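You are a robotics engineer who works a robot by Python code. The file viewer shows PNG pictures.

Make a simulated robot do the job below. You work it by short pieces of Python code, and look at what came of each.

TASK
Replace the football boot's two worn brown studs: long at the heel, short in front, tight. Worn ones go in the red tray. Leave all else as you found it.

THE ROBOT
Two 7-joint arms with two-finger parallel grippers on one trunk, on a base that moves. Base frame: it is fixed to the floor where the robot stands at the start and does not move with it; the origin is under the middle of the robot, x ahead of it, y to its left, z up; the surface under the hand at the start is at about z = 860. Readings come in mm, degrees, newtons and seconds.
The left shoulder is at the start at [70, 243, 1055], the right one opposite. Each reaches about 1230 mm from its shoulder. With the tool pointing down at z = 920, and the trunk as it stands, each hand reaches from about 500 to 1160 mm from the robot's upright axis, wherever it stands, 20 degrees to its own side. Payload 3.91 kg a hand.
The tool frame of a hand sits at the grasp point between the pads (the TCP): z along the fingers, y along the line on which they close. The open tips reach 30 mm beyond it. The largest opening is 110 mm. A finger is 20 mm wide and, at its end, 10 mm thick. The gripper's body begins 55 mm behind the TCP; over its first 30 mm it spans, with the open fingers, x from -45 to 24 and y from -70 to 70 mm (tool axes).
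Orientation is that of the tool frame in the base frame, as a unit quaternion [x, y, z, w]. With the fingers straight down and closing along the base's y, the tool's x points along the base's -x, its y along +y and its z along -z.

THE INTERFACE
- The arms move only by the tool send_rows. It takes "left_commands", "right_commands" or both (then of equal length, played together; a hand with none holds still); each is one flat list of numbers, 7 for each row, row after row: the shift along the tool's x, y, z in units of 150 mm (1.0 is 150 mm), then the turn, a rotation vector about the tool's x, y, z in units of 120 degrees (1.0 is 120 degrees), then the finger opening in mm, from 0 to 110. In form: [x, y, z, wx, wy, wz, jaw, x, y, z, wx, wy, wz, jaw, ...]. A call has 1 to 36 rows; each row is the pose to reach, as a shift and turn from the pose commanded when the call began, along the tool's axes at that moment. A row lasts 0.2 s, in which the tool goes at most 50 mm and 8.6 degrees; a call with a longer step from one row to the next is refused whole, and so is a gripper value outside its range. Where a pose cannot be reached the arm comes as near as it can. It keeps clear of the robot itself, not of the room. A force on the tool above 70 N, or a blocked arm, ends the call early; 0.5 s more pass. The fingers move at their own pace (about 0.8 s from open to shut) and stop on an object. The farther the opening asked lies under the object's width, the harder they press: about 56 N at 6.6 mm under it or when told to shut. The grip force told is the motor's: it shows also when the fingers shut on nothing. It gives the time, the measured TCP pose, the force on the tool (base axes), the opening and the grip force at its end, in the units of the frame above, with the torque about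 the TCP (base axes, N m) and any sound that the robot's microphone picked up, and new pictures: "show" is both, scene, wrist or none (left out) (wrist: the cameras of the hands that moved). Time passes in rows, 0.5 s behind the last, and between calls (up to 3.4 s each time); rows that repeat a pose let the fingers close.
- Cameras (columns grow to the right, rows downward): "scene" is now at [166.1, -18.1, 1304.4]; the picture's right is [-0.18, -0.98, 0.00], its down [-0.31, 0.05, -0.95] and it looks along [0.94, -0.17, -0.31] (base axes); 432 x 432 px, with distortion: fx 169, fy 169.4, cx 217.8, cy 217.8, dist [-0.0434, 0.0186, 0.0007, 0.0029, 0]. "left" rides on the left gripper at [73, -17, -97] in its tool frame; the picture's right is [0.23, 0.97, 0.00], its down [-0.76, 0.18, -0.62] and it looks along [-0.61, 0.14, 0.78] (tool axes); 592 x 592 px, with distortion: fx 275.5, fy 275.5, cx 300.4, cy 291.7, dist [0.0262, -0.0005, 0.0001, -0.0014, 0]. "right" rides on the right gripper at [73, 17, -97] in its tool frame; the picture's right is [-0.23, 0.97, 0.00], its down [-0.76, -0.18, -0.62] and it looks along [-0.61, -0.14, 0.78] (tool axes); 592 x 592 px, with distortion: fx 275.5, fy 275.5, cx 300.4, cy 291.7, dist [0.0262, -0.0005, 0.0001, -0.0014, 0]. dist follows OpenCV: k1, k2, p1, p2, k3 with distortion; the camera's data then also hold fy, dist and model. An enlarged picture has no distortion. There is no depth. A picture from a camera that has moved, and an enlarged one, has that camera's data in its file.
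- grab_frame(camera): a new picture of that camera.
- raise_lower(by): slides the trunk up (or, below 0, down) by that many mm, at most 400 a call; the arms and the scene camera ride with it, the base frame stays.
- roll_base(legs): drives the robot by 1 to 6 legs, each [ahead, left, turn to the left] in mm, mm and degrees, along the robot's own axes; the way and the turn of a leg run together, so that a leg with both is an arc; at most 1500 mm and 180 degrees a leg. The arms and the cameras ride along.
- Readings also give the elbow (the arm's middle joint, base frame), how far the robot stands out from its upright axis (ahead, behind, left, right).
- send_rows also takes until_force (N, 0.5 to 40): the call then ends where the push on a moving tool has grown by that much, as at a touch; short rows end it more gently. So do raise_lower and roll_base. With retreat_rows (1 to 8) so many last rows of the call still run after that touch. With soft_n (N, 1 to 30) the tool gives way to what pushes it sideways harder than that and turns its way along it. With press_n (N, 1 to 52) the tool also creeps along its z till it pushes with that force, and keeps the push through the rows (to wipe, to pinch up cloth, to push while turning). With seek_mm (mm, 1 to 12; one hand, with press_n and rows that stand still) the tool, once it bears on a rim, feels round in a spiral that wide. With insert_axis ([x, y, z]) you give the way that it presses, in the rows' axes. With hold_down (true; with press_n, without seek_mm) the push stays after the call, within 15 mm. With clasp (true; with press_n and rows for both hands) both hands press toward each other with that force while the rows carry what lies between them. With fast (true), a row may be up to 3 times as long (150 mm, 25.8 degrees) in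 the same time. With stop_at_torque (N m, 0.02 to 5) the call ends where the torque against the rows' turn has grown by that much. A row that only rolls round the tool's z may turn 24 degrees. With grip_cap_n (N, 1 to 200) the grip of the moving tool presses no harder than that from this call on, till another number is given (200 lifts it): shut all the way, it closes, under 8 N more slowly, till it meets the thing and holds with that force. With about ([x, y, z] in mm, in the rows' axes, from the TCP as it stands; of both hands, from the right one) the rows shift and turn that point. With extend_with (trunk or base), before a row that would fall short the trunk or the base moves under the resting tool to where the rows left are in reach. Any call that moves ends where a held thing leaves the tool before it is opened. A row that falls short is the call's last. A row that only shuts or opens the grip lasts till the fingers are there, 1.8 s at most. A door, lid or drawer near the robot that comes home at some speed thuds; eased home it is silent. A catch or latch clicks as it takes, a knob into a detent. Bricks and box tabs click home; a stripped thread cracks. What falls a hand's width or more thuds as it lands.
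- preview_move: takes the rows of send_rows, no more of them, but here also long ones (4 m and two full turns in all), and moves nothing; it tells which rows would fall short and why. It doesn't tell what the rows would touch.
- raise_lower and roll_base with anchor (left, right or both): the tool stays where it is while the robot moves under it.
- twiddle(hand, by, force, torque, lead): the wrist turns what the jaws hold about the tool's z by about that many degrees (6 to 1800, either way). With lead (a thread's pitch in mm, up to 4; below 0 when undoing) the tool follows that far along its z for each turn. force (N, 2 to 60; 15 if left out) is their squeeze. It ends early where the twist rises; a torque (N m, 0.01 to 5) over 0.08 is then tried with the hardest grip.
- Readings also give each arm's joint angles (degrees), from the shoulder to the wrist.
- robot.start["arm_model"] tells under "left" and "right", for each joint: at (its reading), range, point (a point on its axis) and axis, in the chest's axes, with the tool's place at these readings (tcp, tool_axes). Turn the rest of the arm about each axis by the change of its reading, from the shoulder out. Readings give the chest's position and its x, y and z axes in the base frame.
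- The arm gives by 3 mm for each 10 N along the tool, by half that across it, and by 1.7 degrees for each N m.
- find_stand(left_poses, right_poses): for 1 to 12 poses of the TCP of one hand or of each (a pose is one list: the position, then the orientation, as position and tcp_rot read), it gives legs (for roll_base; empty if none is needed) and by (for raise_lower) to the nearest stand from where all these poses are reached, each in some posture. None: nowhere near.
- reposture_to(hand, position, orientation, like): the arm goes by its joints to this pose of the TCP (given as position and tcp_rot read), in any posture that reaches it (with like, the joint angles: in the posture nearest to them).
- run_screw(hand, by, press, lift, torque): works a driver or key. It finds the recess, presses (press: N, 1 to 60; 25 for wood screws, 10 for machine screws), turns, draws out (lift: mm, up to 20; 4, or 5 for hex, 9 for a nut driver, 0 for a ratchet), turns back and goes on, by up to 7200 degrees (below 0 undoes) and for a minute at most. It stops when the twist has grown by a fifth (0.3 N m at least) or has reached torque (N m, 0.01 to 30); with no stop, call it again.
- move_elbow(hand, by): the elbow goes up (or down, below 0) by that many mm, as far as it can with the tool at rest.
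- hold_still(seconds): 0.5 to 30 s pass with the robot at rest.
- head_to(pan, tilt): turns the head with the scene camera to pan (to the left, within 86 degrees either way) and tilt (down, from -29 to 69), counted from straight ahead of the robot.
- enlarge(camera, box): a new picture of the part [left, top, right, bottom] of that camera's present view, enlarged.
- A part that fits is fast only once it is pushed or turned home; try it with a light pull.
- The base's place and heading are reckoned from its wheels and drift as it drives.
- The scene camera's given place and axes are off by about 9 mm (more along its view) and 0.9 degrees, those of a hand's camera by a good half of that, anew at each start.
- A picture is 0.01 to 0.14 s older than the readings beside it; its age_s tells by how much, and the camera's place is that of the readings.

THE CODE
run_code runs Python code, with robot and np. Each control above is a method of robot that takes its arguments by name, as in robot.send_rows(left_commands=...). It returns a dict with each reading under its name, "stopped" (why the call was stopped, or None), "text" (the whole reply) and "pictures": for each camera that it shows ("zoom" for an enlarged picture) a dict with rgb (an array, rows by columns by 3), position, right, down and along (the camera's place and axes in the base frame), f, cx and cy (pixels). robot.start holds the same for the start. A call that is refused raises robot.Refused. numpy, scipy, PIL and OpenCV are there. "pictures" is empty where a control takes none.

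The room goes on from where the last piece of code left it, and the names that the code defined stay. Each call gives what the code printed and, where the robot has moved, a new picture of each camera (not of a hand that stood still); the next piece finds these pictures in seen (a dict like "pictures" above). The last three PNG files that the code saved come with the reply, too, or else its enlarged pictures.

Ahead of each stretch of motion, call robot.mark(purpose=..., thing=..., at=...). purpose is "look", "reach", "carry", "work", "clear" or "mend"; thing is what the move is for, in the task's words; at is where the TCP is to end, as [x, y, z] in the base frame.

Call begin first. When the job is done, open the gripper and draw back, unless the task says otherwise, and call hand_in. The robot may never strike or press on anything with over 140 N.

Request:
begin()

```text
The code runs in /workdir/runs/start0.
time_s: 0.0
left_position: [739.5, 331.9, 1195.9]
left_tcp_rot: [0.0, 1.0, 0.0, -0.001]
left_contact_force: [0.1, -0.1, 0.1]
left_wrist_torque: [0.02, -0.03, -0.02]
left_opening: 110.2
left_grip_force: 0.1
left_joint angles: [106.9, 52.2, -75.8, 97.1, 104.6, -115.3, 49.4]
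left_elbow: [414.8, 648.2, 1171.0]
right_position: [662.5, -226.6, 1166.3]
right_tcp_rot: [0.0, 1.0, 0.0, -0.001]
right_contact_force: [0.4, 0.4, -0.3]
right_wrist_torque: [0.01, 0.0, -0.02]
right_opening: 109.6
right_grip_force: 0.0
right_joint angles: [100.4, 48.4, -67.5, 110.1, -72.1, 115.3, -112.9]
right_elbow: [446.6, -623.1, 1138.0]
trunk travel left (down, up): [-500.0, 440.0]
robot x, y, heading: [1.6, -3.3, 0.1]
stands out: [807.0, 270.0, 740.0, 716.0]
chest position: [10.0, 1.0, 1054.1]
chest axes: [[1.0, 0.0, -0.0094], [0.0, 1.0, -0.0005], [0.0094, 0.0005, 1.0]]
head pan, tilt: [-10.2, 17.6]
at 0 s; pictures: scene, right, left
```

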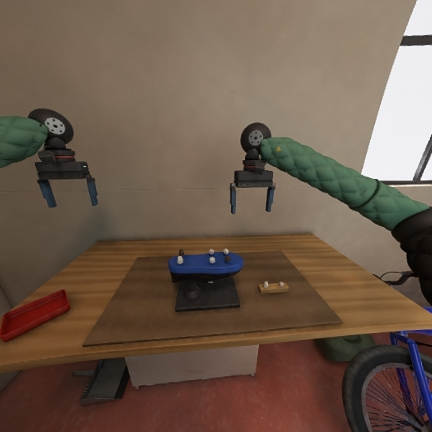

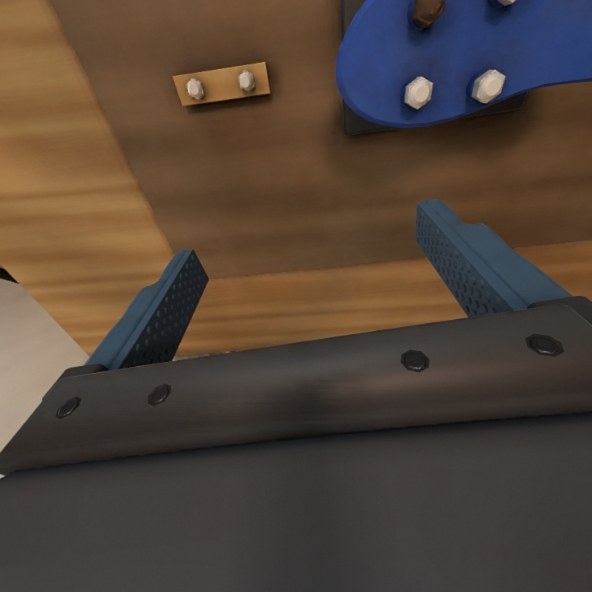

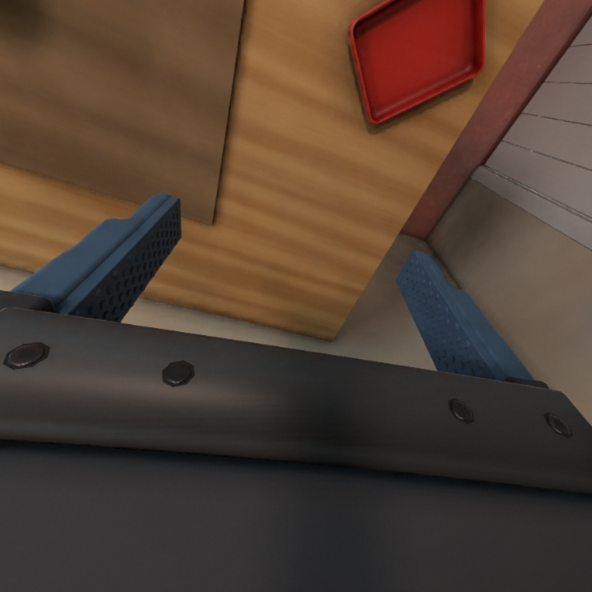

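```python
from PIL import Image
import cv2
print(robot.start.keys())
for k,v in robot.start['pictures'].items():
    print(k,{a:b for a,b in v.items() if a!='rgb'})
print(robot.start['arm_model'])
z=robot.enlarge(camera='scene',box=[160,230,260,330])
print({a:b for a,b in z['pictures']['zoom'].items() if a!='rgb'})
z1=z['pictures']['zoom']
z=robot.enlarge(camera='scene',box=[238,251,310,323]); z2=z['pictures']['zoom']
z=robot.enlarge(camera='right',box=[160,20,290,150]); z3=z['pictures']['zoom']
```

```text
dict_keys(['stopped', 'text', 'time_s', 'left_position', 'left_tcp_rot', 'left_contact_force', 'left_wrist_torque', 'left_opening', 'left_grip_force', 'left_joint angles', 'left_elbow', 'right_position', 'right_tcp_rot', 'right_contact_force', 'right_wrist_torque', 'right_opening', 'right_grip_force', 'right_joint angles', 'right_elbow', 'trunk travel left (down, up)', 'robot x, y, heading', 'stands out', 'chest position', 'chest axes', 'head pan, tilt', 'pictures', 'arm_model'])
scene {'position': array([ 166.1,  -18.1, 1304.4]), 'right': array([-0.1776, -0.9841,  0.0021]), 'down': array([-0.3068,  0.0533, -0.9503]), 'along': array([ 0.9351, -0.1694, -0.3114]), 'f': 169.0, 'cx': 217.8, 'cy': 217.8, 'fy': 169.4, 'dist': array([-0.0434,  0.0186,  0.0007,  0.0029,  0.    ]), 'model': 'radial', 'age_s': 0.032}
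right {'position': array([ 590.2, -210.9, 1263. ]), 'right': array([ 2.287e-01,  9.735e-01, -5.000e-04]), 'down': array([ 0.7613, -0.1786,  0.6233]), 'along': array([ 0.6067, -0.1429, -0.7819]), 'f': 275.5, 'cx': 300.4, 'cy': 291.7, 'fy': 275.5, 'dist': array([ 0.0262, -0.0005,  0.0001, -0.0014,  0.    ]), 'model': 'radial', 'age_s': 0.039}
left {'position': array([ 667.2,  314.9, 1292.2]), 'right': array([-2.276e-01,  9.738e-01, -6.000e-04]), 'down': array([0.7628, 0.1786, 0.6214]), 'along': array([ 0.6052,  0.141 , -0.7835]), 'f': 275.5, 'cx': 300.4, 'cy': 291.7, 'fy': 275.5, 'dist': array([ 0.0262, -0.0005,  0.0001, -0.0014,  0.    ]), 'model': 'radial', 'age_s': 0.025}
{'left': {'at': [106.93, 52.21, -75.77, 97.07, 104.58, -115.35, 49.44], 'range': [[-66.0, 170.0], [-23.0, 147.0], [-147.0, 147.0], [2.0, 144.0], [-164.0, 164.0], [-115.0, 115.0], [-172.0, 172.0]], 'point': [[60.1, 155.4, 1.4], [60.1, 242.0, 1.4], [154.9, 370.2, 31.3], [400.6, 647.3, 118.3], [517.8, 564.0, 197.2], [714.7, 330.8, 345.8], [715.7, 330.8, 290.8]], 'axis': [[0.0, -1.0, -0.0005], [-0.3001, -0.0004, 0.9539], [-0.5845, -0.7902, -0.1843], [0.4762, -0.1502, -0.8664], [-0.58, 0.6869, -0.4379], [-0.7595, -0.6503, -0.0141], [-0.0178, -0.0009, 0.9998]], 'slides': [False, False, False, False, False, False, False], 'tcp': [718.1, 331.0, 155.8], 'tool_axes': [[-0.9998, -0.0002, -0.0178], [-0.0002, 1.0, 0.0009], [0.0178, 0.0009, -0.9998]]}, 'right': {'at': [100.36, 48.4, -67.49, 110.12, -72.14, 115.25, -112.88], 'range': [[-66.0, 170.0], [-23.0, 147.0], [-147.0, 147.0], [2.0, 144.0], [-164.0, 164.0], [-115.0, 115.0], [-172.0, 172.0]], 'point': [[60.1, -156.4, 1.2], [60.1, -243.0, 1.2], [165.9, -364.3, 21.5], [435.2, -624.7, 87.7], [520.7, -509.8, 167.7], [637.7, -227.1, 314.6], [638.7, -227.1, 259.6]], 'axis':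 [[0.0, -1.0, -0.0005], [0.1891, 0.0005, -0.982], [0.652, -0.7479, 0.1252], [-0.4558, -0.2546, 0.8529], [0.3447, 0.833, 0.4328], [-0.9209, 0.3895, -0.0163], [0.0177, 0.0001, -0.9998]], 'slides': [False, False, False, False, False, False, False], 'tcp': [641.1, -227.1, 124.7], 'tool_axes': [[-0.9998, 0.0007, -0.0177], [0.0007, 1.0, 0.0001], [0.0177, 0.0001, -0.9998]]}}
{'position': array([ 166.1,  -18.1, 1304.4]), 'right': array([-0.1776, -0.9841,  0.0021]), 'down': array([-0.3068,  0.0533, -0.9503]), 'along': array([ 0.9351, -0.1694, -0.3114]), 'f': 716.1, 'cx': 251.2, 'cy': -51.6, 'age_s': 0.032}
at 0 s; pictures: 002_zoom.png, 003_zoom.png, 004_zoom.png
```

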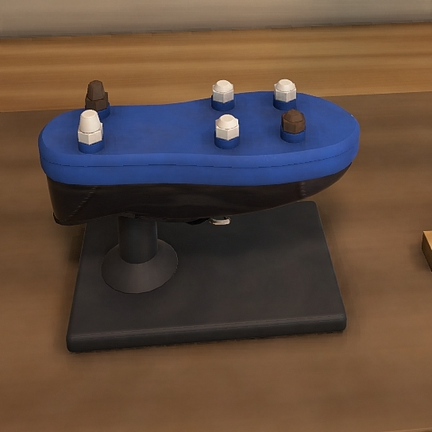

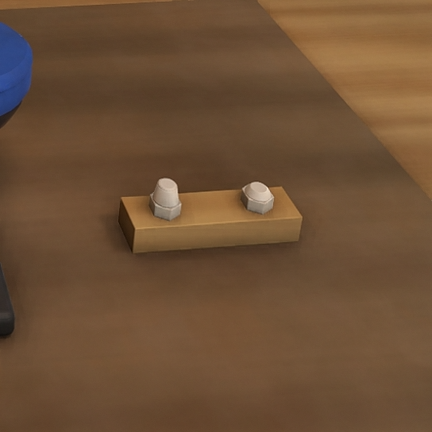

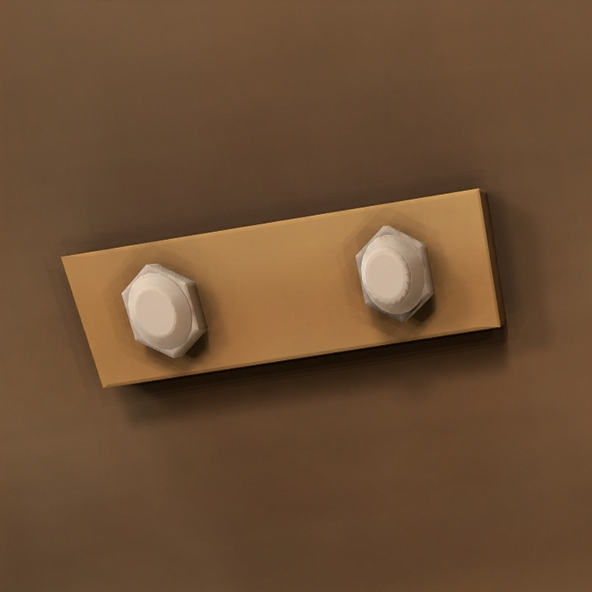

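```python
z=robot.enlarge(camera='scene',box=[0,220,216,432]); 
z=robot.enlarge(camera='scene',box=[200,200,432,432]); 
z=robot.enlarge(camera='right',box=[380,0,530,150]); z4=z['pictures']['zoom']
```

```text
at 0 s; pictures: 005_zoom.png, 006_zoom.png, 007_zoom.png
```

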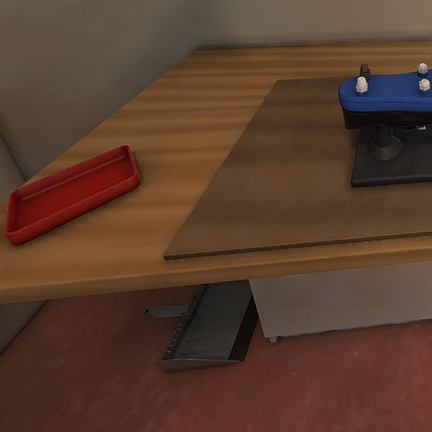

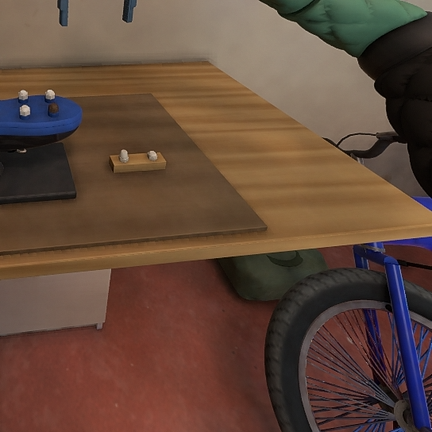

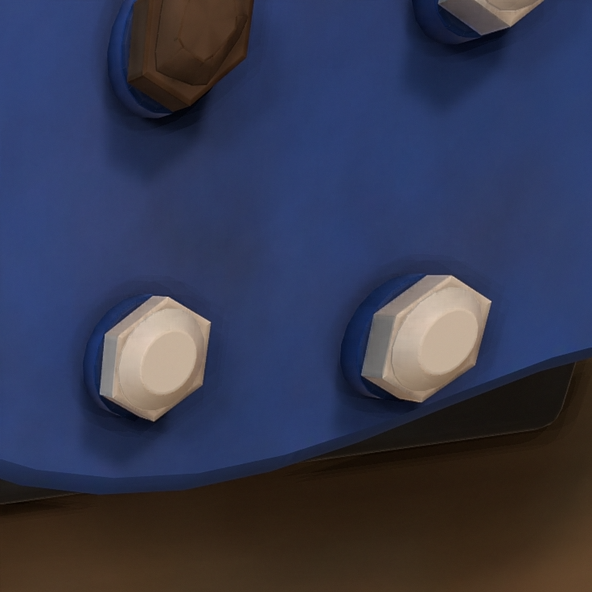

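```python
from scipy.spatial.transform import Rotation as R
def ray(p,u,v):
    if 'dist' in p and p.get('dist') is not None and np.any(np.array(p['dist'])!=0):
        K=np.array([[p['f'],0,p['cx']],[0,p.get('fy',p['f']),p['cy']],[0,0,1]])
        x,y=cv2.undistortPoints(np.array([[[u,v]]],float),K,np.array(p['dist'],float))[0,0]
    else:
        x,y=(u-p['cx'])/p['f'],(v-p['cy'])/p.get('fy',p['f'])
    d=np.array(p['along'])+x*np.array(p['right'])+y*np.array(p['down'])
    return np.array(p['position'],float),d/np.linalg.norm(d)
def tri(*obs):
    A=np.zeros((3,3));b=np.zeros(3);rs=[ray(*o) for o in obs]
    for o,d in rs:
        M=np.eye(3)-np.outer(d,d);A+=M;b+=M@o
    X=np.linalg.solve(A,b)
    return X.round(1),[round(float(np.linalg.norm(np.cross(X-o,d))),1) for o,d in rs]
def onz(p,u,v,z):
    o,d=ray(p,u,v);return (o+d*(z-o[2])/d[2]).round(1)
def proj(p,X):
    d=np.array(X,float)-p['position'];c=np.array([d@p['right'],d@p['down'],d@p['along']])
    if 'dist' in p:
        K=np.array([[p['f'],0,p['cx']],[0,p.get('fy',p['f']),p['cy']],[0,0,1]])
        return cv2.projectPoints(c[None],np.zeros(3),np.zeros(3),K,np.array(p['dist'],float))[0][0,0]
    return np.array([p['cx']+p['f']*c[0]/c[2],p['cy']+p['f']*c[1]/c[2]])
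print('front far',tri((z1,285,83),(z4,168,362)))
print('mid far',tri((z1,222,84),(z4,447,342)))
print('long new',tri((z2,166,183),(z3,385,275)))
print('short new',tri((z2,257,187),(z3,153,312)))
S=robot.start['pictures']
for n,(u,v) in dict(fb=(293,114),mn=(227,119),hn=(88,114),hb=(95,84)).items():
    print(n,[onz(z1,u,v,zz) for zz in (1000,1010,1020)])
print('tray',[onz(S['left'],u,v,875) for u,v in [(350,25),(372,124),(483,66)]])
print('tray scene',[onz(S['scene'],u,v,875) for u,v in [(2,314),(62,290),(70,307),(2,341)]])
```

```text
front far (array([ 623. , -132.1, 1043.4]), [6.1, 6.1])
mid far (array([ 631.2,  -86.4, 1041.3]), [6.6, 6.6])
long new (array([ 589. , -260.1,  933.1]), [4.3, 4.3])
short new (array([ 583.3, -311.8,  928.2]), [3.8, 3.8])
fb [array([ 655.5, -141.1, 1000. ]), array([ 639.4, -137. , 1010. ]), array([ 623.3, -133. , 1020. ])]
mn [array([ 657.3,  -88. , 1000. ]), array([ 641.2,  -85.7, 1010. ]), array([ 625.1,  -83.4, 1020. ])]
hn [array([ 684.1,   20.4, 1000. ]), array([ 667. ,   19.1, 1010. ]), array([ 650. ,   17.9, 1020. ])]
hb [array([ 732.9,   16.2, 1000. ]), array([ 714.3,   15. , 1010. ]), array([ 695.7,   13.9, 1020. ])]
tray [array([619.5, 358.9, 875. ]), array([698.5, 417.4, 875. ]), array([617.7, 519.9, 875. ])]
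tray scene [array([659.2, 553. , 875. ]), array([736.4, 448. , 875. ]), array([648. , 370.6, 875. ]), array([565.3, 468.7, 875. ])]
at 0 s; pictures: none, as the robot has not moved
```

```python
def tool(r,h):
    return np.array(r[h+'_position'],float),R.from_quat(r[h+'_tcp_rot']).as_matrix()
def zoom(cam,u,v,half):
    return robot.enlarge(camera=cam,box=[int(u-half),int(v-half),int(u+half),int(v+half)])['pictures']['zoom']
def sheet(ps,name,cols=2):
    ims=[np.array(p['rgb'] if isinstance(p,dict) else p) for p in ps]
    ims=[cv2.resize(i,(592,592),interpolation=cv2.INTER_CUBIC) if i.shape[0]!=592 else i for i in ims]
    while len(ims)%cols: ims.append(np.zeros_like(ims[0]))
    Image.fromarray(np.vstack([np.hstack(ims[i:i+cols]) for i in range(0,len(ims),cols)])).save(name)
fz={}
fz['R1']=zoom('right',190,270,50);fz['R2']=zoom('right',440,225,50)
fz['L1']=zoom('left',160,215,50);fz['L2']=zoom('left',420,275,50)
ims=[]
for k,p in fz.items():
    h='right' if k[0]=='R' else 'left'
    t,Rm=tool(robot.start,h); sy=-1 if k[1]=='1' else 1
    im=p['rgb'].copy()
    for x in(-10,10):
        for y in (55,65):
            q=proj(p,t+Rm@np.array([x,sy*y,30]));cv2.circle(im,tuple(int(a) for a in q),3,(255,0,0),-1);print(k,x,y,q.round(1))
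    ims.append(np.clip(255*(im/255.)**0.6,0,255).astype(np.uint8))
sheet(ims,'f.png')
```

```text
R1 -10 55 [431.7 385.8]
R1 -10 65 [337.  404.3]
R1 10 55 [338.2 213.3]
R1 10 65 [236.7 235. ]
R2 -10 55 [125.  422.6]
R2 -10 65 [244.  399.3]
R2 10 55 [128.4 207.8]
R2 10 65 [258.6 179.9]
L1 -10 55 [484.6 490.4]
L1 -10 65 [365.5 467.1]
L1 10 55 [482.6 275.7]
L1 10 65 [352.3 248. ]
L2 -10 55 [119.8 364.7]
L2 -10 65 [214.4 383.2]
L2 10 55 [214.3 192.6]
L2 10 65 [315.8 214.2]
at 0 s; pictures: f.png
```

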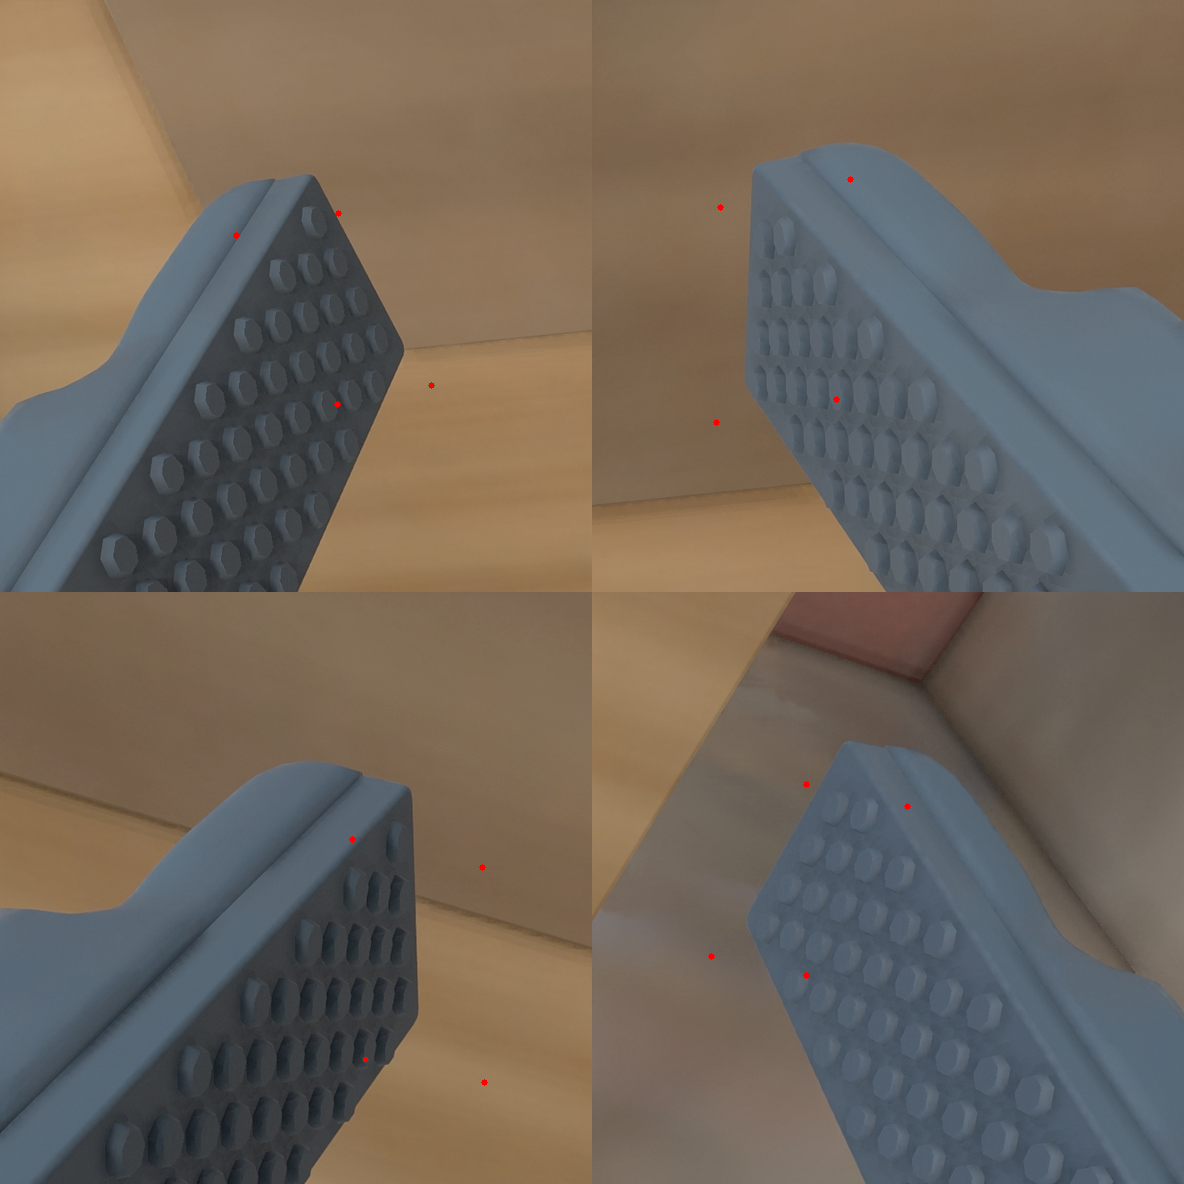

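```python
sz={}
sz['R']=zoom('scene',252,198,28);sz['L']=zoom('scene',73,190,36)
sz['T']=zoom('scene',40,315,40); sz['TL']=zoom('left',420,75,75)
ims=[]
for k,p in sz.items():
    im=p['rgb'].copy()
    if k in 'RL':
        h='right' if k[0]=='R' else 'left'
        t,Rm=tool(robot.start,h)
        for sy in (-1,1):
          for x in(-10,10):
            for y in (55,):
                q=proj(p,t+Rm@np.array([x,sy*y,30]));cv2.circle(im,tuple(int(a) for a in q),2,(255,0,0),-1);print(k,x,sy*y,(q*592/432).round(1))
    ims.append(np.clip(255*(im/255.)**0.7,0,255).astype(np.uint8))
sheet(ims,'f.png')
```

```text
R -10 -55 [461.3 475.3]
R 10 -55 [490.7 493.9]
R -10 55 [130.3 493.1]
R 10 55 [149.1 513. ]
L -10 -55 [494.5 442.2]
L 10 -55 [468.9 454.8]
L -10 55 [186.8 454.2]
L 10 55 [148.8 467.8]
at 0 s; pictures: f.png
```

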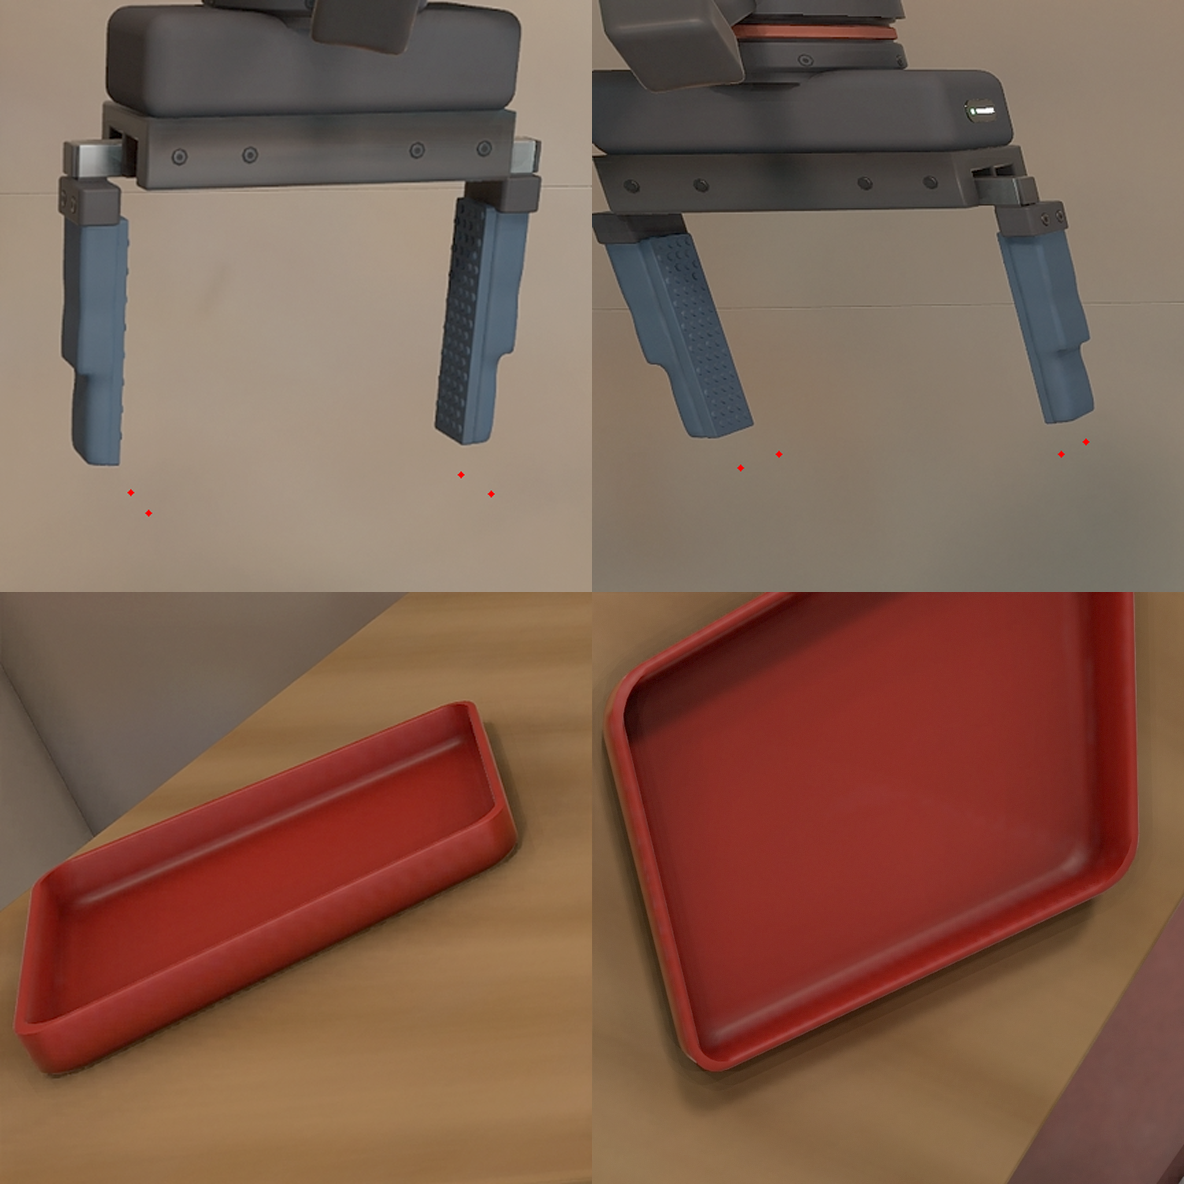

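```python
from scipy.optimize import least_squares
OBS=[]  # (cam,pic,u,v,name or (toolpose,x,sy,opening),sigma_px_native)
def camR(p): 
    M=np.array([p['right'],p['down'],p['along']],float).T
    U,_,Vt=np.linalg.svd(M);return U@Vt
def corr(p,c):
    Rc=camR(p);q=dict(p);q['position']=np.array(p['position'],float)+Rc@c[:3]
    R2=Rc@R.from_rotvec(np.radians(c[3:6])).as_matrix()
    q['right'],q['down'],q['along']=R2.T;return q
def lite(p): return {k:v for k,v in p.items() if k!='rgb'}
def ob(cam,p,u,v,name,s=0.5): OBS.append((cam,lite(p),u,v,name,s))
def fob(cam,p,u,v,r,h,x,sy,s=0.6): OBS.append((cam,lite(p),u,v,(tool(r,h),x,sy,r[h+'_opening']),s))
CAL={k:np.zeros(6) for k in('scene','left','right')};PT={};FG=np.zeros(3)
F0={'scene':169.,'left':275.5,'right':275.5}
def BA(verbose=True):
    global FG
    names=sorted({o[4] for o in OBS if isinstance(o[4],str)})
    names=[n for n in names if len({tuple(np.round(o[1]['position'])) for o in OBS if isinstance(o[4],str) and o[4]==n})>1]
    use=[o for o in OBS if not isinstance(o[4],str) or o[4] in names]
    keys=sorted({(o[0],)+tuple(np.round(o[1]['position'],1)) for o in use if o[0]!='scene'})
    x0=np.concatenate([CAL['scene'],CAL['left'],CAL['right'],FG]+[tri(*[(corr(o[1],CAL[o[0]]),o[2],o[3]) for o in use if isinstance(o[4],str) and o[4]==n])[0] for n in names]+[np.zeros(6*len(keys))])
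    n0=21+3*len(names)
    def res(x):
        C={'scene':x[:6],'left':x[6:12],'right':x[12:18]};fg=x[18:21];out=[]
        for cam,p,u,v,n,s in use:
            if isinstance(n,str): i=21+3*names.index(n);X=x[i:i+3]
            else:
                (t,Rm),fx,sy,op=n;X=t+Rm@np.array([np.sign(fx)*(10+fg[0]),sy*(op/2+fg[1]),30+fg[2]])
            c=C[cam]
            if cam!='scene' and isinstance(n,str):
                j=n0+6*keys.index((cam,)+tuple(np.round(p['position'],1)));c=c+x[j:j+6]
            out+=list((proj(corr(p,c),X)-[u,v])*F0[cam]/p['f']/s)
        out+=list(x[:6]/[6,6,9,.6,.6,.6])+list(x[6:12]/[3.5,3.5,5,.4,.4,.4])+list(x[12:18]/[3.5,3.5,5,.4,.4,.4])+list(fg/[.5,.7,.7])
        out+=list((x[n0:].reshape(-1,6)/[.25,.25,.25,.06,.06,.06]).ravel())
        return np.array(out)
    so=least_squares(res,x0);x=so.x
    cov=np.linalg.inv(so.jac.T@so.jac);sd=np.sqrt(np.diag(cov))
    CAL['scene'],CAL['left'],CAL['right']=x[:6],x[6:12],x[12:18];FG=x[18:21]
    for i,n in enumerate(names):
        PT[n]=x[21+3*i:24+3*i]
        if verbose: print(n,PT[n].round(1),sd[21+3*i:24+3*i].round(1))
    if verbose:
        for k in CAL: print(k,CAL[k].round(2))
        print('finger',FG.round(2),'chi2',round(2*so.cost,1),'n',2*len(use))
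        rr=so.fun[:2*len(use)].reshape(-1,2)
        for o,e in zip(use,rr):
            if np.abs(e).max()>2: print('  big',o[0],o[4] if isinstance(o[4],str) else o[4][1:],e.round(1))
def C(cam,p): return corr(p,CAL[cam])
st=robot.start;k=432/592
for u,v,x,sy in[(436,428,-1,-1),(462,444,1,-1),(118,464,1,1)]: fob('scene',sz['R'],u*k,v*k,st,'right',x,sy,.3)
for u,v,x,sy in[(124,437,1,1),(160,426,-1,1),(454,422,1,-1)]: fob('scene',sz['L'],u*k,v*k,st,'left',x,sy,.3)
for n,u,v,x,sy in[('R1',314,172,1,-1),('R1',406,350,-1,-1),('R2',161,165,1,1),('R2',153,387,-1,1)]: fob('right',fz[n],u,v,st,'right',x,sy)
for n,u,v,x,sy in[('L1',411,192,1,-1),('L1',418,428,-1,-1),('L2',255,147,1,1),('L2',153,328,-1,1)]: fob('left',fz[n],u,v,st,'left',x,sy)
ob('scene',z1,285,83,'ff',.3);ob('right',z4,168,362,'ff')
ob('scene',z1,222,84,'mf',.3);ob('right',z4,447,342,'mf')
ob('scene',z2,166,183,'newL',.3);ob('right',z3,385,275,'newL')
ob('scene',z2,257,187,'newS',.3);ob('right',z3,153,312,'newS')
for n,a,b in[('t1',(468,110),(120,478)),('t2',(508,223),(23,108)),('t3',(40,288),(538,286))]:
    ob('scene',sz['T'],a[0]*k,a[1]*k,n,1.);ob('left',sz['TL'],b[0],b[1],n,2.)
ob('scene',z1,293,114,'fb',.3);ob('scene',z1,227,119,'mn',.3);ob('scene',z1,88,114,'hn',.3);ob('scene',z1,95,83,'hb',.3)
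BA()
zt=PT['ff'][2]
for n,(u,v),dz in [('fb',(293,114),0),('mn',(227,119),0),('hn',(88,114),6),('hb',(95,83),5)]: print(n,onz(C('scene',z1),u,v,zt+dz))
```

```text
ff [ 626.3 -134.6 1027. ] [1.  0.7 1.6]
mf [ 633.9  -87.9 1026.7] [1.1 0.9 1.5]
newL [ 592.8 -270.5  905.6] [1.5 1.1 2.5]
newS [ 587.5 -326.4  898.5] [1.6 1.5 2.7]
t1 [705.4 418.6 882.9] [2.8 2.9 5. ]
t2 [631.1 360.1 881.2] [2.2 2.2 4. ]
t3 [631.9 520.9 879.2] [2.3 3.2 4.1]
scene [ 2.24  5.02 -4.41 -0.97  0.56  0.24]
left [ 0.9   3.    8.65 -0.17 -0.   -0.17]
right [-0.64  2.3   3.77 -0.21  0.32 -0.48]
finger [-0.15  1.   -0.11] chi2 19.7 n 56
fb [ 582.9 -130.5 1027. ]
mn [ 585.3  -84.  1027. ]
hn [ 599.8   10.  1033. ]
hb [ 643.6    6.  1032. ]
at 0 s; pictures: none, as the robot has not moved
```

```python
def hexfit(p,pts,z):
    P=np.array([onz(p,u,v,z)[:2] for u,v in pts]);c=P.mean(0);d=P-c
    a=np.degrees(np.angle(np.exp(6j*np.arctan2(d[:,1],d[:,0])).mean()))/6
    return c.round(1),np.linalg.norm(d,axis=1).round(1),round(a,1)
print('long',hexfit(C('right',z3),[(386,226),(425,245),(434,290),(404,321),(365,303),(356,257)],893))
print('short',hexfit(C('right',z3),[(152,264),(191,283),(205,329),(176,358),(134,340),(122,294)],893))
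print('ff',hexfit(C('right',z4),[(167,296),(211,322),(203,385),(157,421),(113,397),(119,333)],1021))
print('block',[onz(C('right',z3),u,v,886) for u,v in[(62,257),(480,189),(500,326),(104,387)]])
print('block s',[onz(C('scene',z2),u,v,886) for u,v in[(283,187),(121,198),(135,229),(302,217)]])
R0=R.from_quat([0,1,0,0])
def ori(yaw): return R.from_euler('z',yaw,degrees=True)*R0
def yaw_of(r,h):
    M=tool(r,h)[1];return np.degrees(np.arctan2(-M[1,0],-M[0,0]))
LAST=robot.start
def path_rows(h,wps,n=None,vmax=40.,wmax=7.):
    # wps: list of (pos,yaw or Rotation,jaw); smooth path from present pose
    from scipy.interpolate import PchipInterpolator
    t,M=tool(LAST,h);Rc=R.from_matrix(M)
    pts=[np.r_[0,0,0,0,0,0,JAW[h]]]
    for p,y,j in wps:
        Rt=y if isinstance(y,R) else ori(y)
        pts.append(np.r_[M.T@(np.array(p,float)-t),np.degrees((Rc.inv()*Rt).as_rotvec()),j])
    pts=np.array(pts);d=np.diff(pts,axis=0)
    L=np.maximum(np.maximum(np.linalg.norm(d[:,:3],axis=1)/vmax,np.linalg.norm(d[:,3:6],axis=1)/wmax),1e-3)
    s=np.r_[0,np.cumsum(L)]
    if n is None: n=max(2,int(np.ceil(s[-1]*1.45))+1)
    u=np.arange(1,n+1)/n;u=0.3*u+0.7*(3*u**2-2*u**3)
    Q=PchipInterpolator(s,pts)(u*s[-1])
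    Q[:,:3]/=150;Q[:,3:6]/=120;Q[:,6]=np.clip(Q[:,6],0,110)
    return Q
JAW={'left':110.,'right':110.}
def rep(r):
    print('t',r['time_s'],'stopped',r['stopped'])
    for h in('left','right'):
        if h+'_position' in r: print(h,r[h+'_position'],'yaw',round(yaw_of(r,h),1),'z',tool(r,h)[1][:,2].round(3),'F',r[h+'_contact_force'],'T',r[h+'_wrist_torque'],'open',r[h+'_opening'],'grip',r[h+'_grip_force'],'q',r[h+'_joint angles'])
    for l in r['text'].split('\n'):
        if not any(l.startswith(a) for a in('left_','right_','time_s','trunk','robot x','stands','chest','head pan')): print(' |',l)
def upd(r):
    global LAST
    LAST={**LAST,**r};rep(r);return r
def plan(left=None,right=None,n=None,**kw):
    hs={h:w for h,w in(('left',left),('right',right)) if w}
    if n is None: n=max(len(path_rows(h,w,**kw)) for h,w in hs.items())
    return {h+'_commands':[float(a) for a in path_rows(h,w,n=n,**kw).ravel()] for h,w in hs.items()}
def go(left=None,right=None,n=None,vmax=40.,wmax=7.,**kw):
    c=plan(left,right,n,vmax=vmax,wmax=wmax)
    r=robot.send_rows(**c,**kw)
    for h,w in(('left',left),('right',right)):
        if w: JAW[h]=w[-1][2]
    return upd(r)
c=plan(left=[((650,45,1125),0,60),((644,6,1045),0,34)],right=[((600,-268,1020),0,60),((593,-270,916),0,34)])
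print(robot.preview_move(**c)['text'])
```

```text
long (array([ 593.1, -270.3]), array([8.8, 9.2, 9.3, 9. , 9.4, 9.2]), np.float64(-5.1))
short (array([ 587.9, -325.9]), array([9. , 9.4, 9.7, 9.1, 9.9, 9.5]), np.float64(-6.4))
ff (array([ 626.5, -133.8]), array([9.2, 9. , 9.2, 9.3, 9.1, 9.3]), np.float64(-5.2))
block [array([ 572.9, -346.7,  886. ]), array([ 582.6, -247.2,  886. ]), array([ 608.1, -250. ,  886. ]), array([ 598.5, -349.2,  886. ])]
block s [array([ 597.8, -350.7,  886. ]), array([ 607.2, -250.5,  886. ]), array([ 581.9, -248. ,  886. ]), array([ 572.7, -347.4,  886. ])]
every row is in reach
at 0 s; pictures: scene
```

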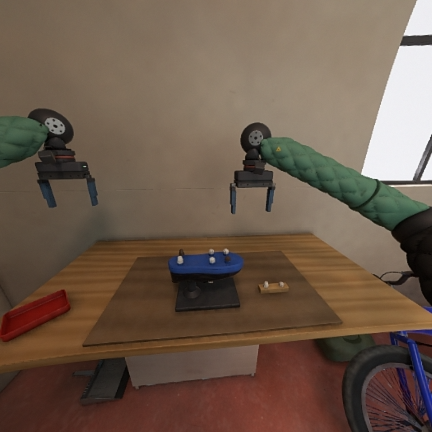

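```python
pr=C('right',S['right'])
print([onz(pr,u,v,1009) for u,v in[(365,0),(345,30),(336,65),(342,95),(360,116),(400,126),(450,120),(530,88),(590,80)]])
ps=C('scene',z1)
print([onz(ps,u,v,1009) for u,v in[(359,125),(340,140),(300,152),(40,140),(60,113),(320,97)]])
print('plate',[onz(ps,u,v,875) for u,v in[(67,338),(346,318),(315,202)]])
# gripper body width from the scene picture
t,M=tool(st,'right');p=C('scene',sz['R'])
def onplane(p,u,v,o,n):
    a,d=ray(p,u,v);return a+d*((o-a)@n)/(d@n)
for n,u,v,xx in[('upperL',106,60,24),('upperR',520,60,24),('railL',138,186,15),('railR',510,172,15),('sliderL',64,160,10),('sliderR',540,155,10),('upper bottom',300,110,24),('upper top',200,8,24)]:
    X=onplane(p,u*k,v*k,t+M@[xx,0,0],M[:,0]);print(n,(M.T@(X-t)).round(1))
```

```text
[array([ 572.3, -166.2, 1009. ]), array([ 582.7, -179.9, 1009. ]), array([ 598.6, -188.1, 1009. ]), array([ 616.2, -186. , 1009. ]), array([ 632.3, -174.1, 1009. ]), array([ 645.9, -144. , 1009. ]), array([ 650.7, -106.5, 1009. ]), array([ 643.5,  -53.1, 1009. ]), array([ 648.7,  -14. , 1009. ])]
[array([ 587.5, -181.4, 1009. ]), array([ 572. , -162.1, 1009. ]), array([ 563.5, -130.9, 1009. ]), array([ 611.2,   44.9, 1009. ]), array([ 644.5,   33.2, 1009. ]), array([ 630.4, -164.3, 1009. ])]
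plate [array([565.4,  35. , 875. ]), array([ 545.2, -164.1,  875. ]), array([ 673.1, -176.5,  875. ])]
upperL [ 24.   68.2 -90.8]
upperR [ 24.  -53.9 -88.9]
railL [ 15.   54.9 -54.9]
railR [ 15.  -59.4 -55.8]
sliderL [ 10.   75.5 -62.1]
sliderR [ 10.  -71.3 -59.8]
upper bottom [ 24.   11.3 -76.3]
upper top [  24.    42.1 -104.2]
at 0 s; pictures: none, as the robot has not moved
```

```python
robot.mark(purpose='reach',thing='worn brown heel stud (left hand), long new stud (right hand)',at=[644,6,1045])
r1=go(left=[((652,55,1130),-3,56)],right=[((612,-270,1075),-4,56)],show='both')
A={}
for n,cam,X,hf in[('hb','left',(644,6,1025),45),('hn','left',(600,10,1025),45),('mf','left',PT['mf'],45),('fb','left',(583,-130,1022),45),('newL','right',PT['newL'],30),('newS','right',PT['newS'],30)]:
    u,v=proj(C(cam,r1['pictures'][cam]),X);print(n,u,v)
    u=np.clip(u,hf,592-hf);v=np.clip(v,hf,592-hf)
    A[n]=zoom(cam,u,v,hf)
sheet([A[n] for n in('hb','hn','mf','fb')],'a.png');sheet([A[n] for n in('newL','newS')],'b.png')
```

```text
t 4.2 stopped None
left [652.0, 54.8, 1130.9] yaw -2.7 z [-0.002  0.004 -1.   ] F [0.2, 0.5, 0.7] T [-0.04, -0.02, 0.01] open 55.7 grip 0.0 q [115.0, 35.5, -89.3, 109.9, 113.9, -97.2, 73.2]
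right [611.2, -269.1, 1074.9] yaw -3.9 z [ 0.  0. -1.] F [1.5, -0.4, 0.1] T [0.0, -0.01, 0.01] open 55.9 grip 0.0 q [106.5, 59.5, -83.1, 121.6, -71.7, 103.1, -111.4]
 | left joints allow a turn about the tool's z of: [250.0, -130.0]
 | right joints allow a turn about the tool's z of: [290.0, -60.0]
hb 229.56928760839074 165.95216628505375
hn 237.9322523851455 85.69969430746804
mf 67.06098824496405 115.6202520810626
fb -72.51603199358408 -40.78274985443136
newL 294.46711692610563 148.4094232370779
newS 234.11195356074984 159.68316363096125
at 4 s; pictures: scene, right, left, a.png, b.png
```

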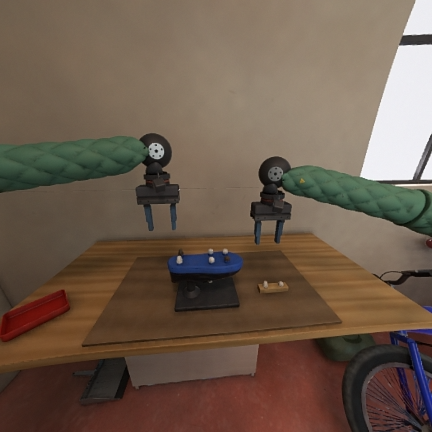

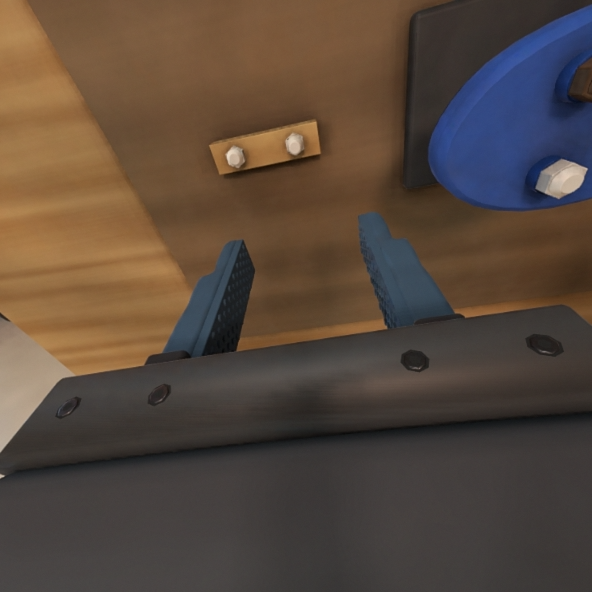

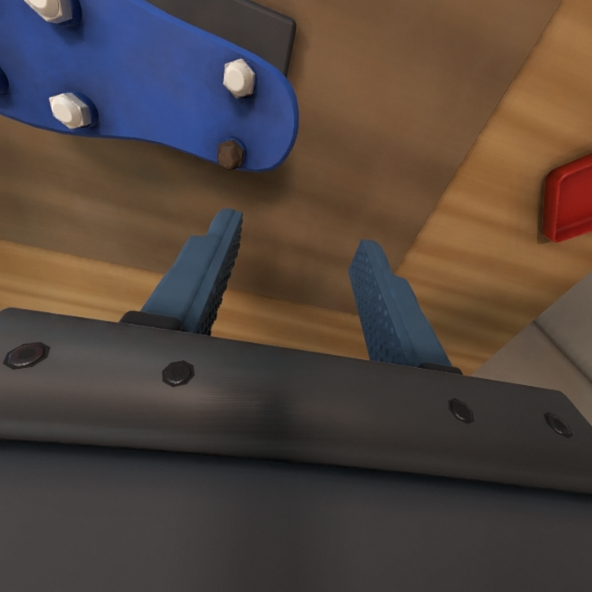

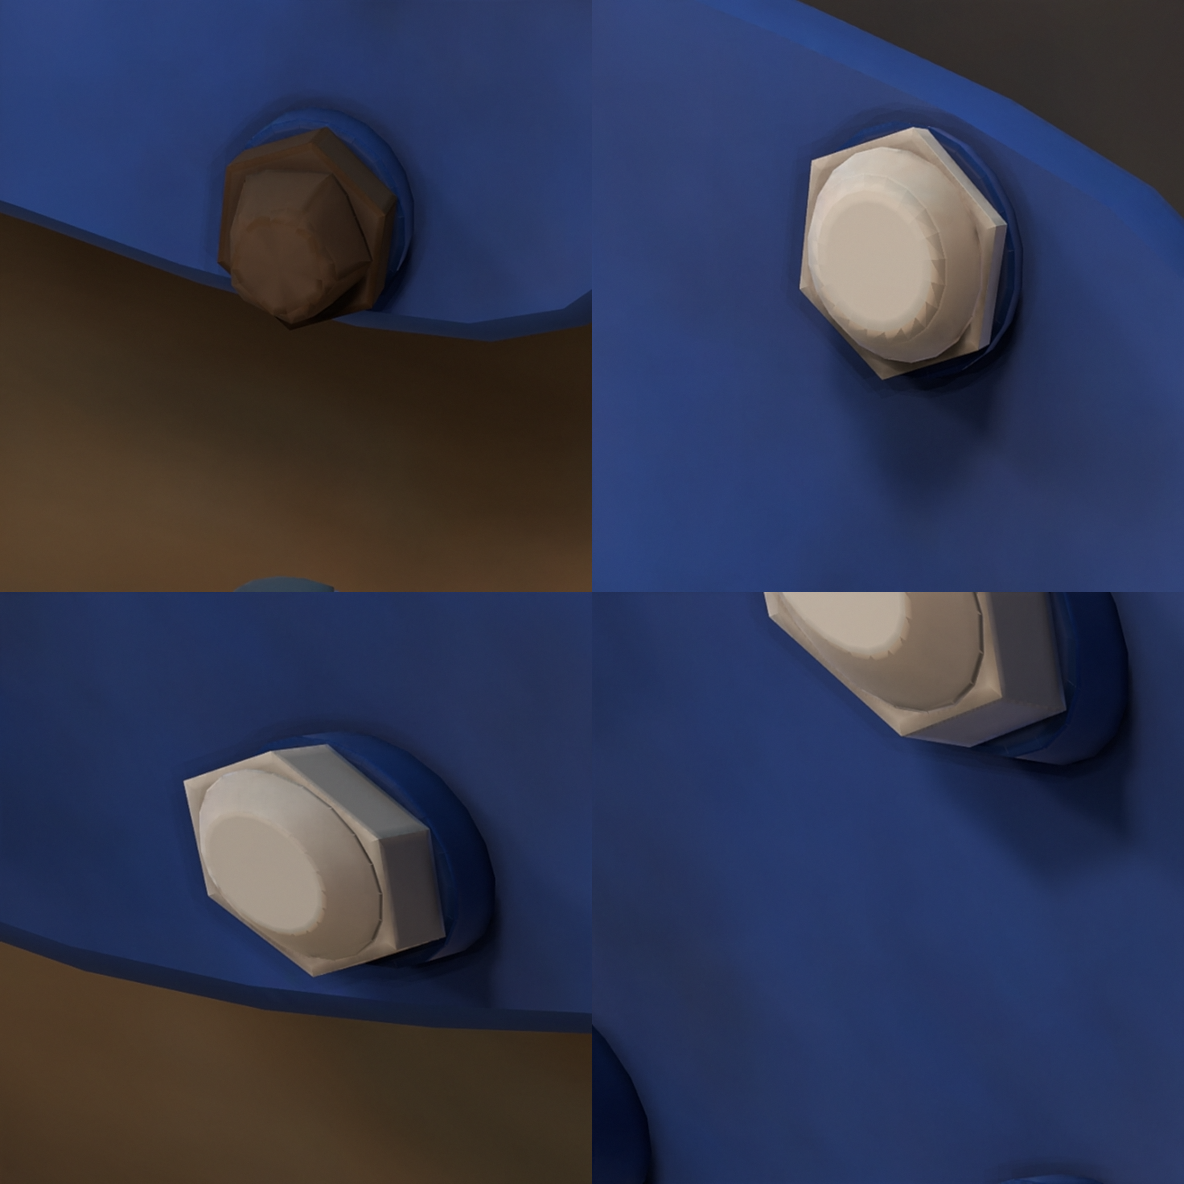

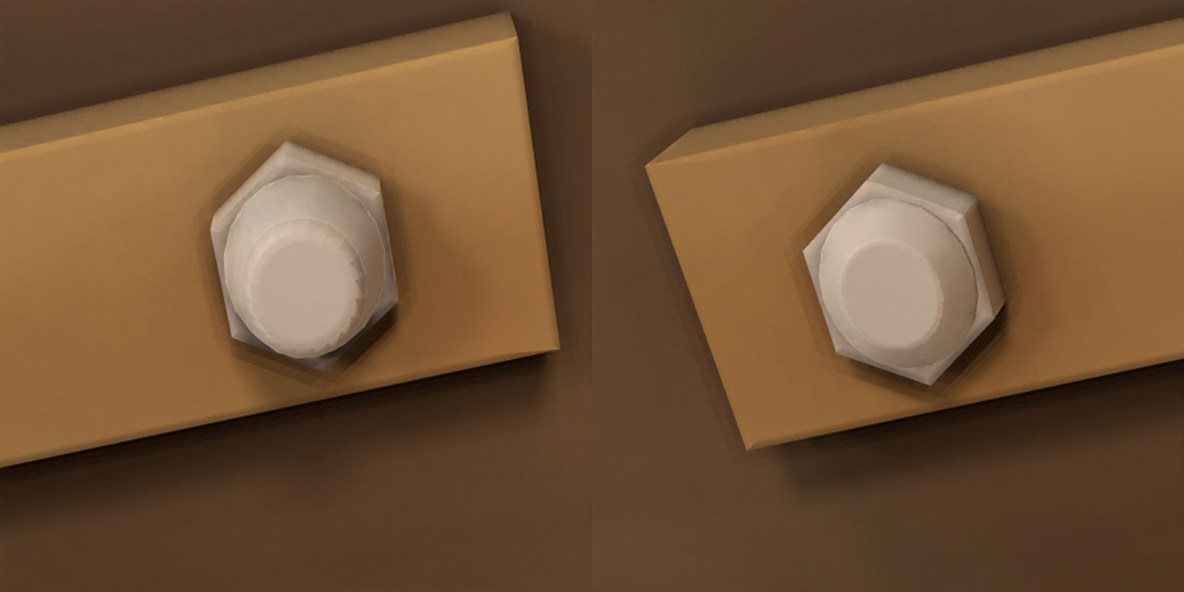

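```python
ob('left',A['mf'],267,281,'mf');ob('left',A['hn'],282,261,'hn');ob('left',A['hb'],283,264,'hb',.8)
for n,a,b in[('mf180',(272,159),(451,275)),('mf120',(379,249),(491,301)),('mf60',(396,357),(474,365)),('mf0',(313,384),(420,402)),('mf300',(208,303),(382,379)),('mf240',(184,188),(397,313))]:
    ob('left',A['mf'],*a,n);ob('right',z4,*b,n)
ob('right',A['newL'],303,288,'newL');ob('right',A['newS'],299,294,'newS')
for n,p,a,b,c in[('bNL',A['newL'],(517,37),(480,189),(135,229)),('bFL',A['newL'],(559,349),(500,326),(121,198)),('bNR',A['newS'],(55,165),(62,257),(302,217)),('bFR',A['newS'],(156,450),(104,387),(283,187))]:
    ob('right',p,*a,n);ob('right',z3,*b,n);ob('scene',z2,*c,n,.3)
BA()
for n in('hb','hn'):
    pts={'hb':[(314,142),(386,213),(369,309),(290,329),(218,262),(226,166)],'hn':[(323,128),(406,227),(390,347),(291,379),(208,289),(220,160)]}[n]
    print(n,hexfit(C('left',A[n]),pts,PT['mf0'][2]))
B=dict(ff=zoom('right',547,178,45),R1=zoom('right',240,255,30),R2=zoom('right',368,232,30),L1=zoom('left',232,225,30),L2=zoom('left',362,256,30),fb=zoom('right',547,80,45))
sheet([np.clip(255*(B[n]['rgb']/255.)**0.6,0,255).astype(np.uint8) for n in('R1','R2','L1','L2')],'a.png');sheet([B['ff'],B['fb']],'b.png')
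```

```text
bFL [ 606.7 -249.8  886.8] [1.1 0.8 2.1]
bFR [ 597.1 -349.   886.9] [1.1 1.3 2.3]
bNL [ 581.  -247.2  886.9] [1.  0.7 2. ]
bNR [ 571.4 -346.2  887.4] [1.1 1.2 2.2]
ff [ 625.5 -134.6 1027.3] [0.7 0.6 1.4]
hb [ 638.4    6.2 1034.8] [0.9 0.6 1.5]
hn [ 597.5    9.9 1034.4] [0.6 0.5 1.4]
mf [ 633.   -88.4 1027.8] [0.7 0.5 1.2]
mf0 [ 641.9  -89.4 1024.1] [0.8 0.5 1.3]
mf120 [ 629.3  -80.2 1024.1] [0.7 0.5 1.3]
mf180 [ 624.   -87.6 1024.1] [0.7 0.5 1.3]
mf240 [ 627.5  -95.7 1024.4] [0.7 0.5 1.3]
mf300 [ 636.7  -96.7 1024.3] [0.7 0.5 1.3]
mf60 [ 638.2  -81.2 1024.1] [0.8 0.5 1.3]
newL [ 591.4 -270.1  906.8] [1.  0.7 2. ]
newS [ 586.1 -325.7  900. ] [1.  1.  2.1]
t1 [706.  419.3 882.6] [2.7 2.8 4.9]
t2 [631.7 360.6 880.8] [2.1 2.1 3.9]
t3 [632.3 521.5 879. ] [2.3 3.1 4. ]
scene [ 2.52  5.04 -4.22 -0.97  0.54  0.24]
left [ 0.46  2.63  8.79 -0.31  0.15 -0.16]
right [-0.44  2.99  3.95  0.08  0.25 -0.52]
finger [-0.16  0.96 -0.11] chi2 25.4 n 118
hb (array([638.5,   6. ]), array([9.1, 9.1, 8.9, 9. , 9. , 9.1]), np.float64(-5.9))
hn (array([597.5,  10.2]), array([9. , 9.1, 9.1, 9.1, 9.2, 9.2]), np.float64(-5.2))
at 4 s; pictures: a.png, b.png
```

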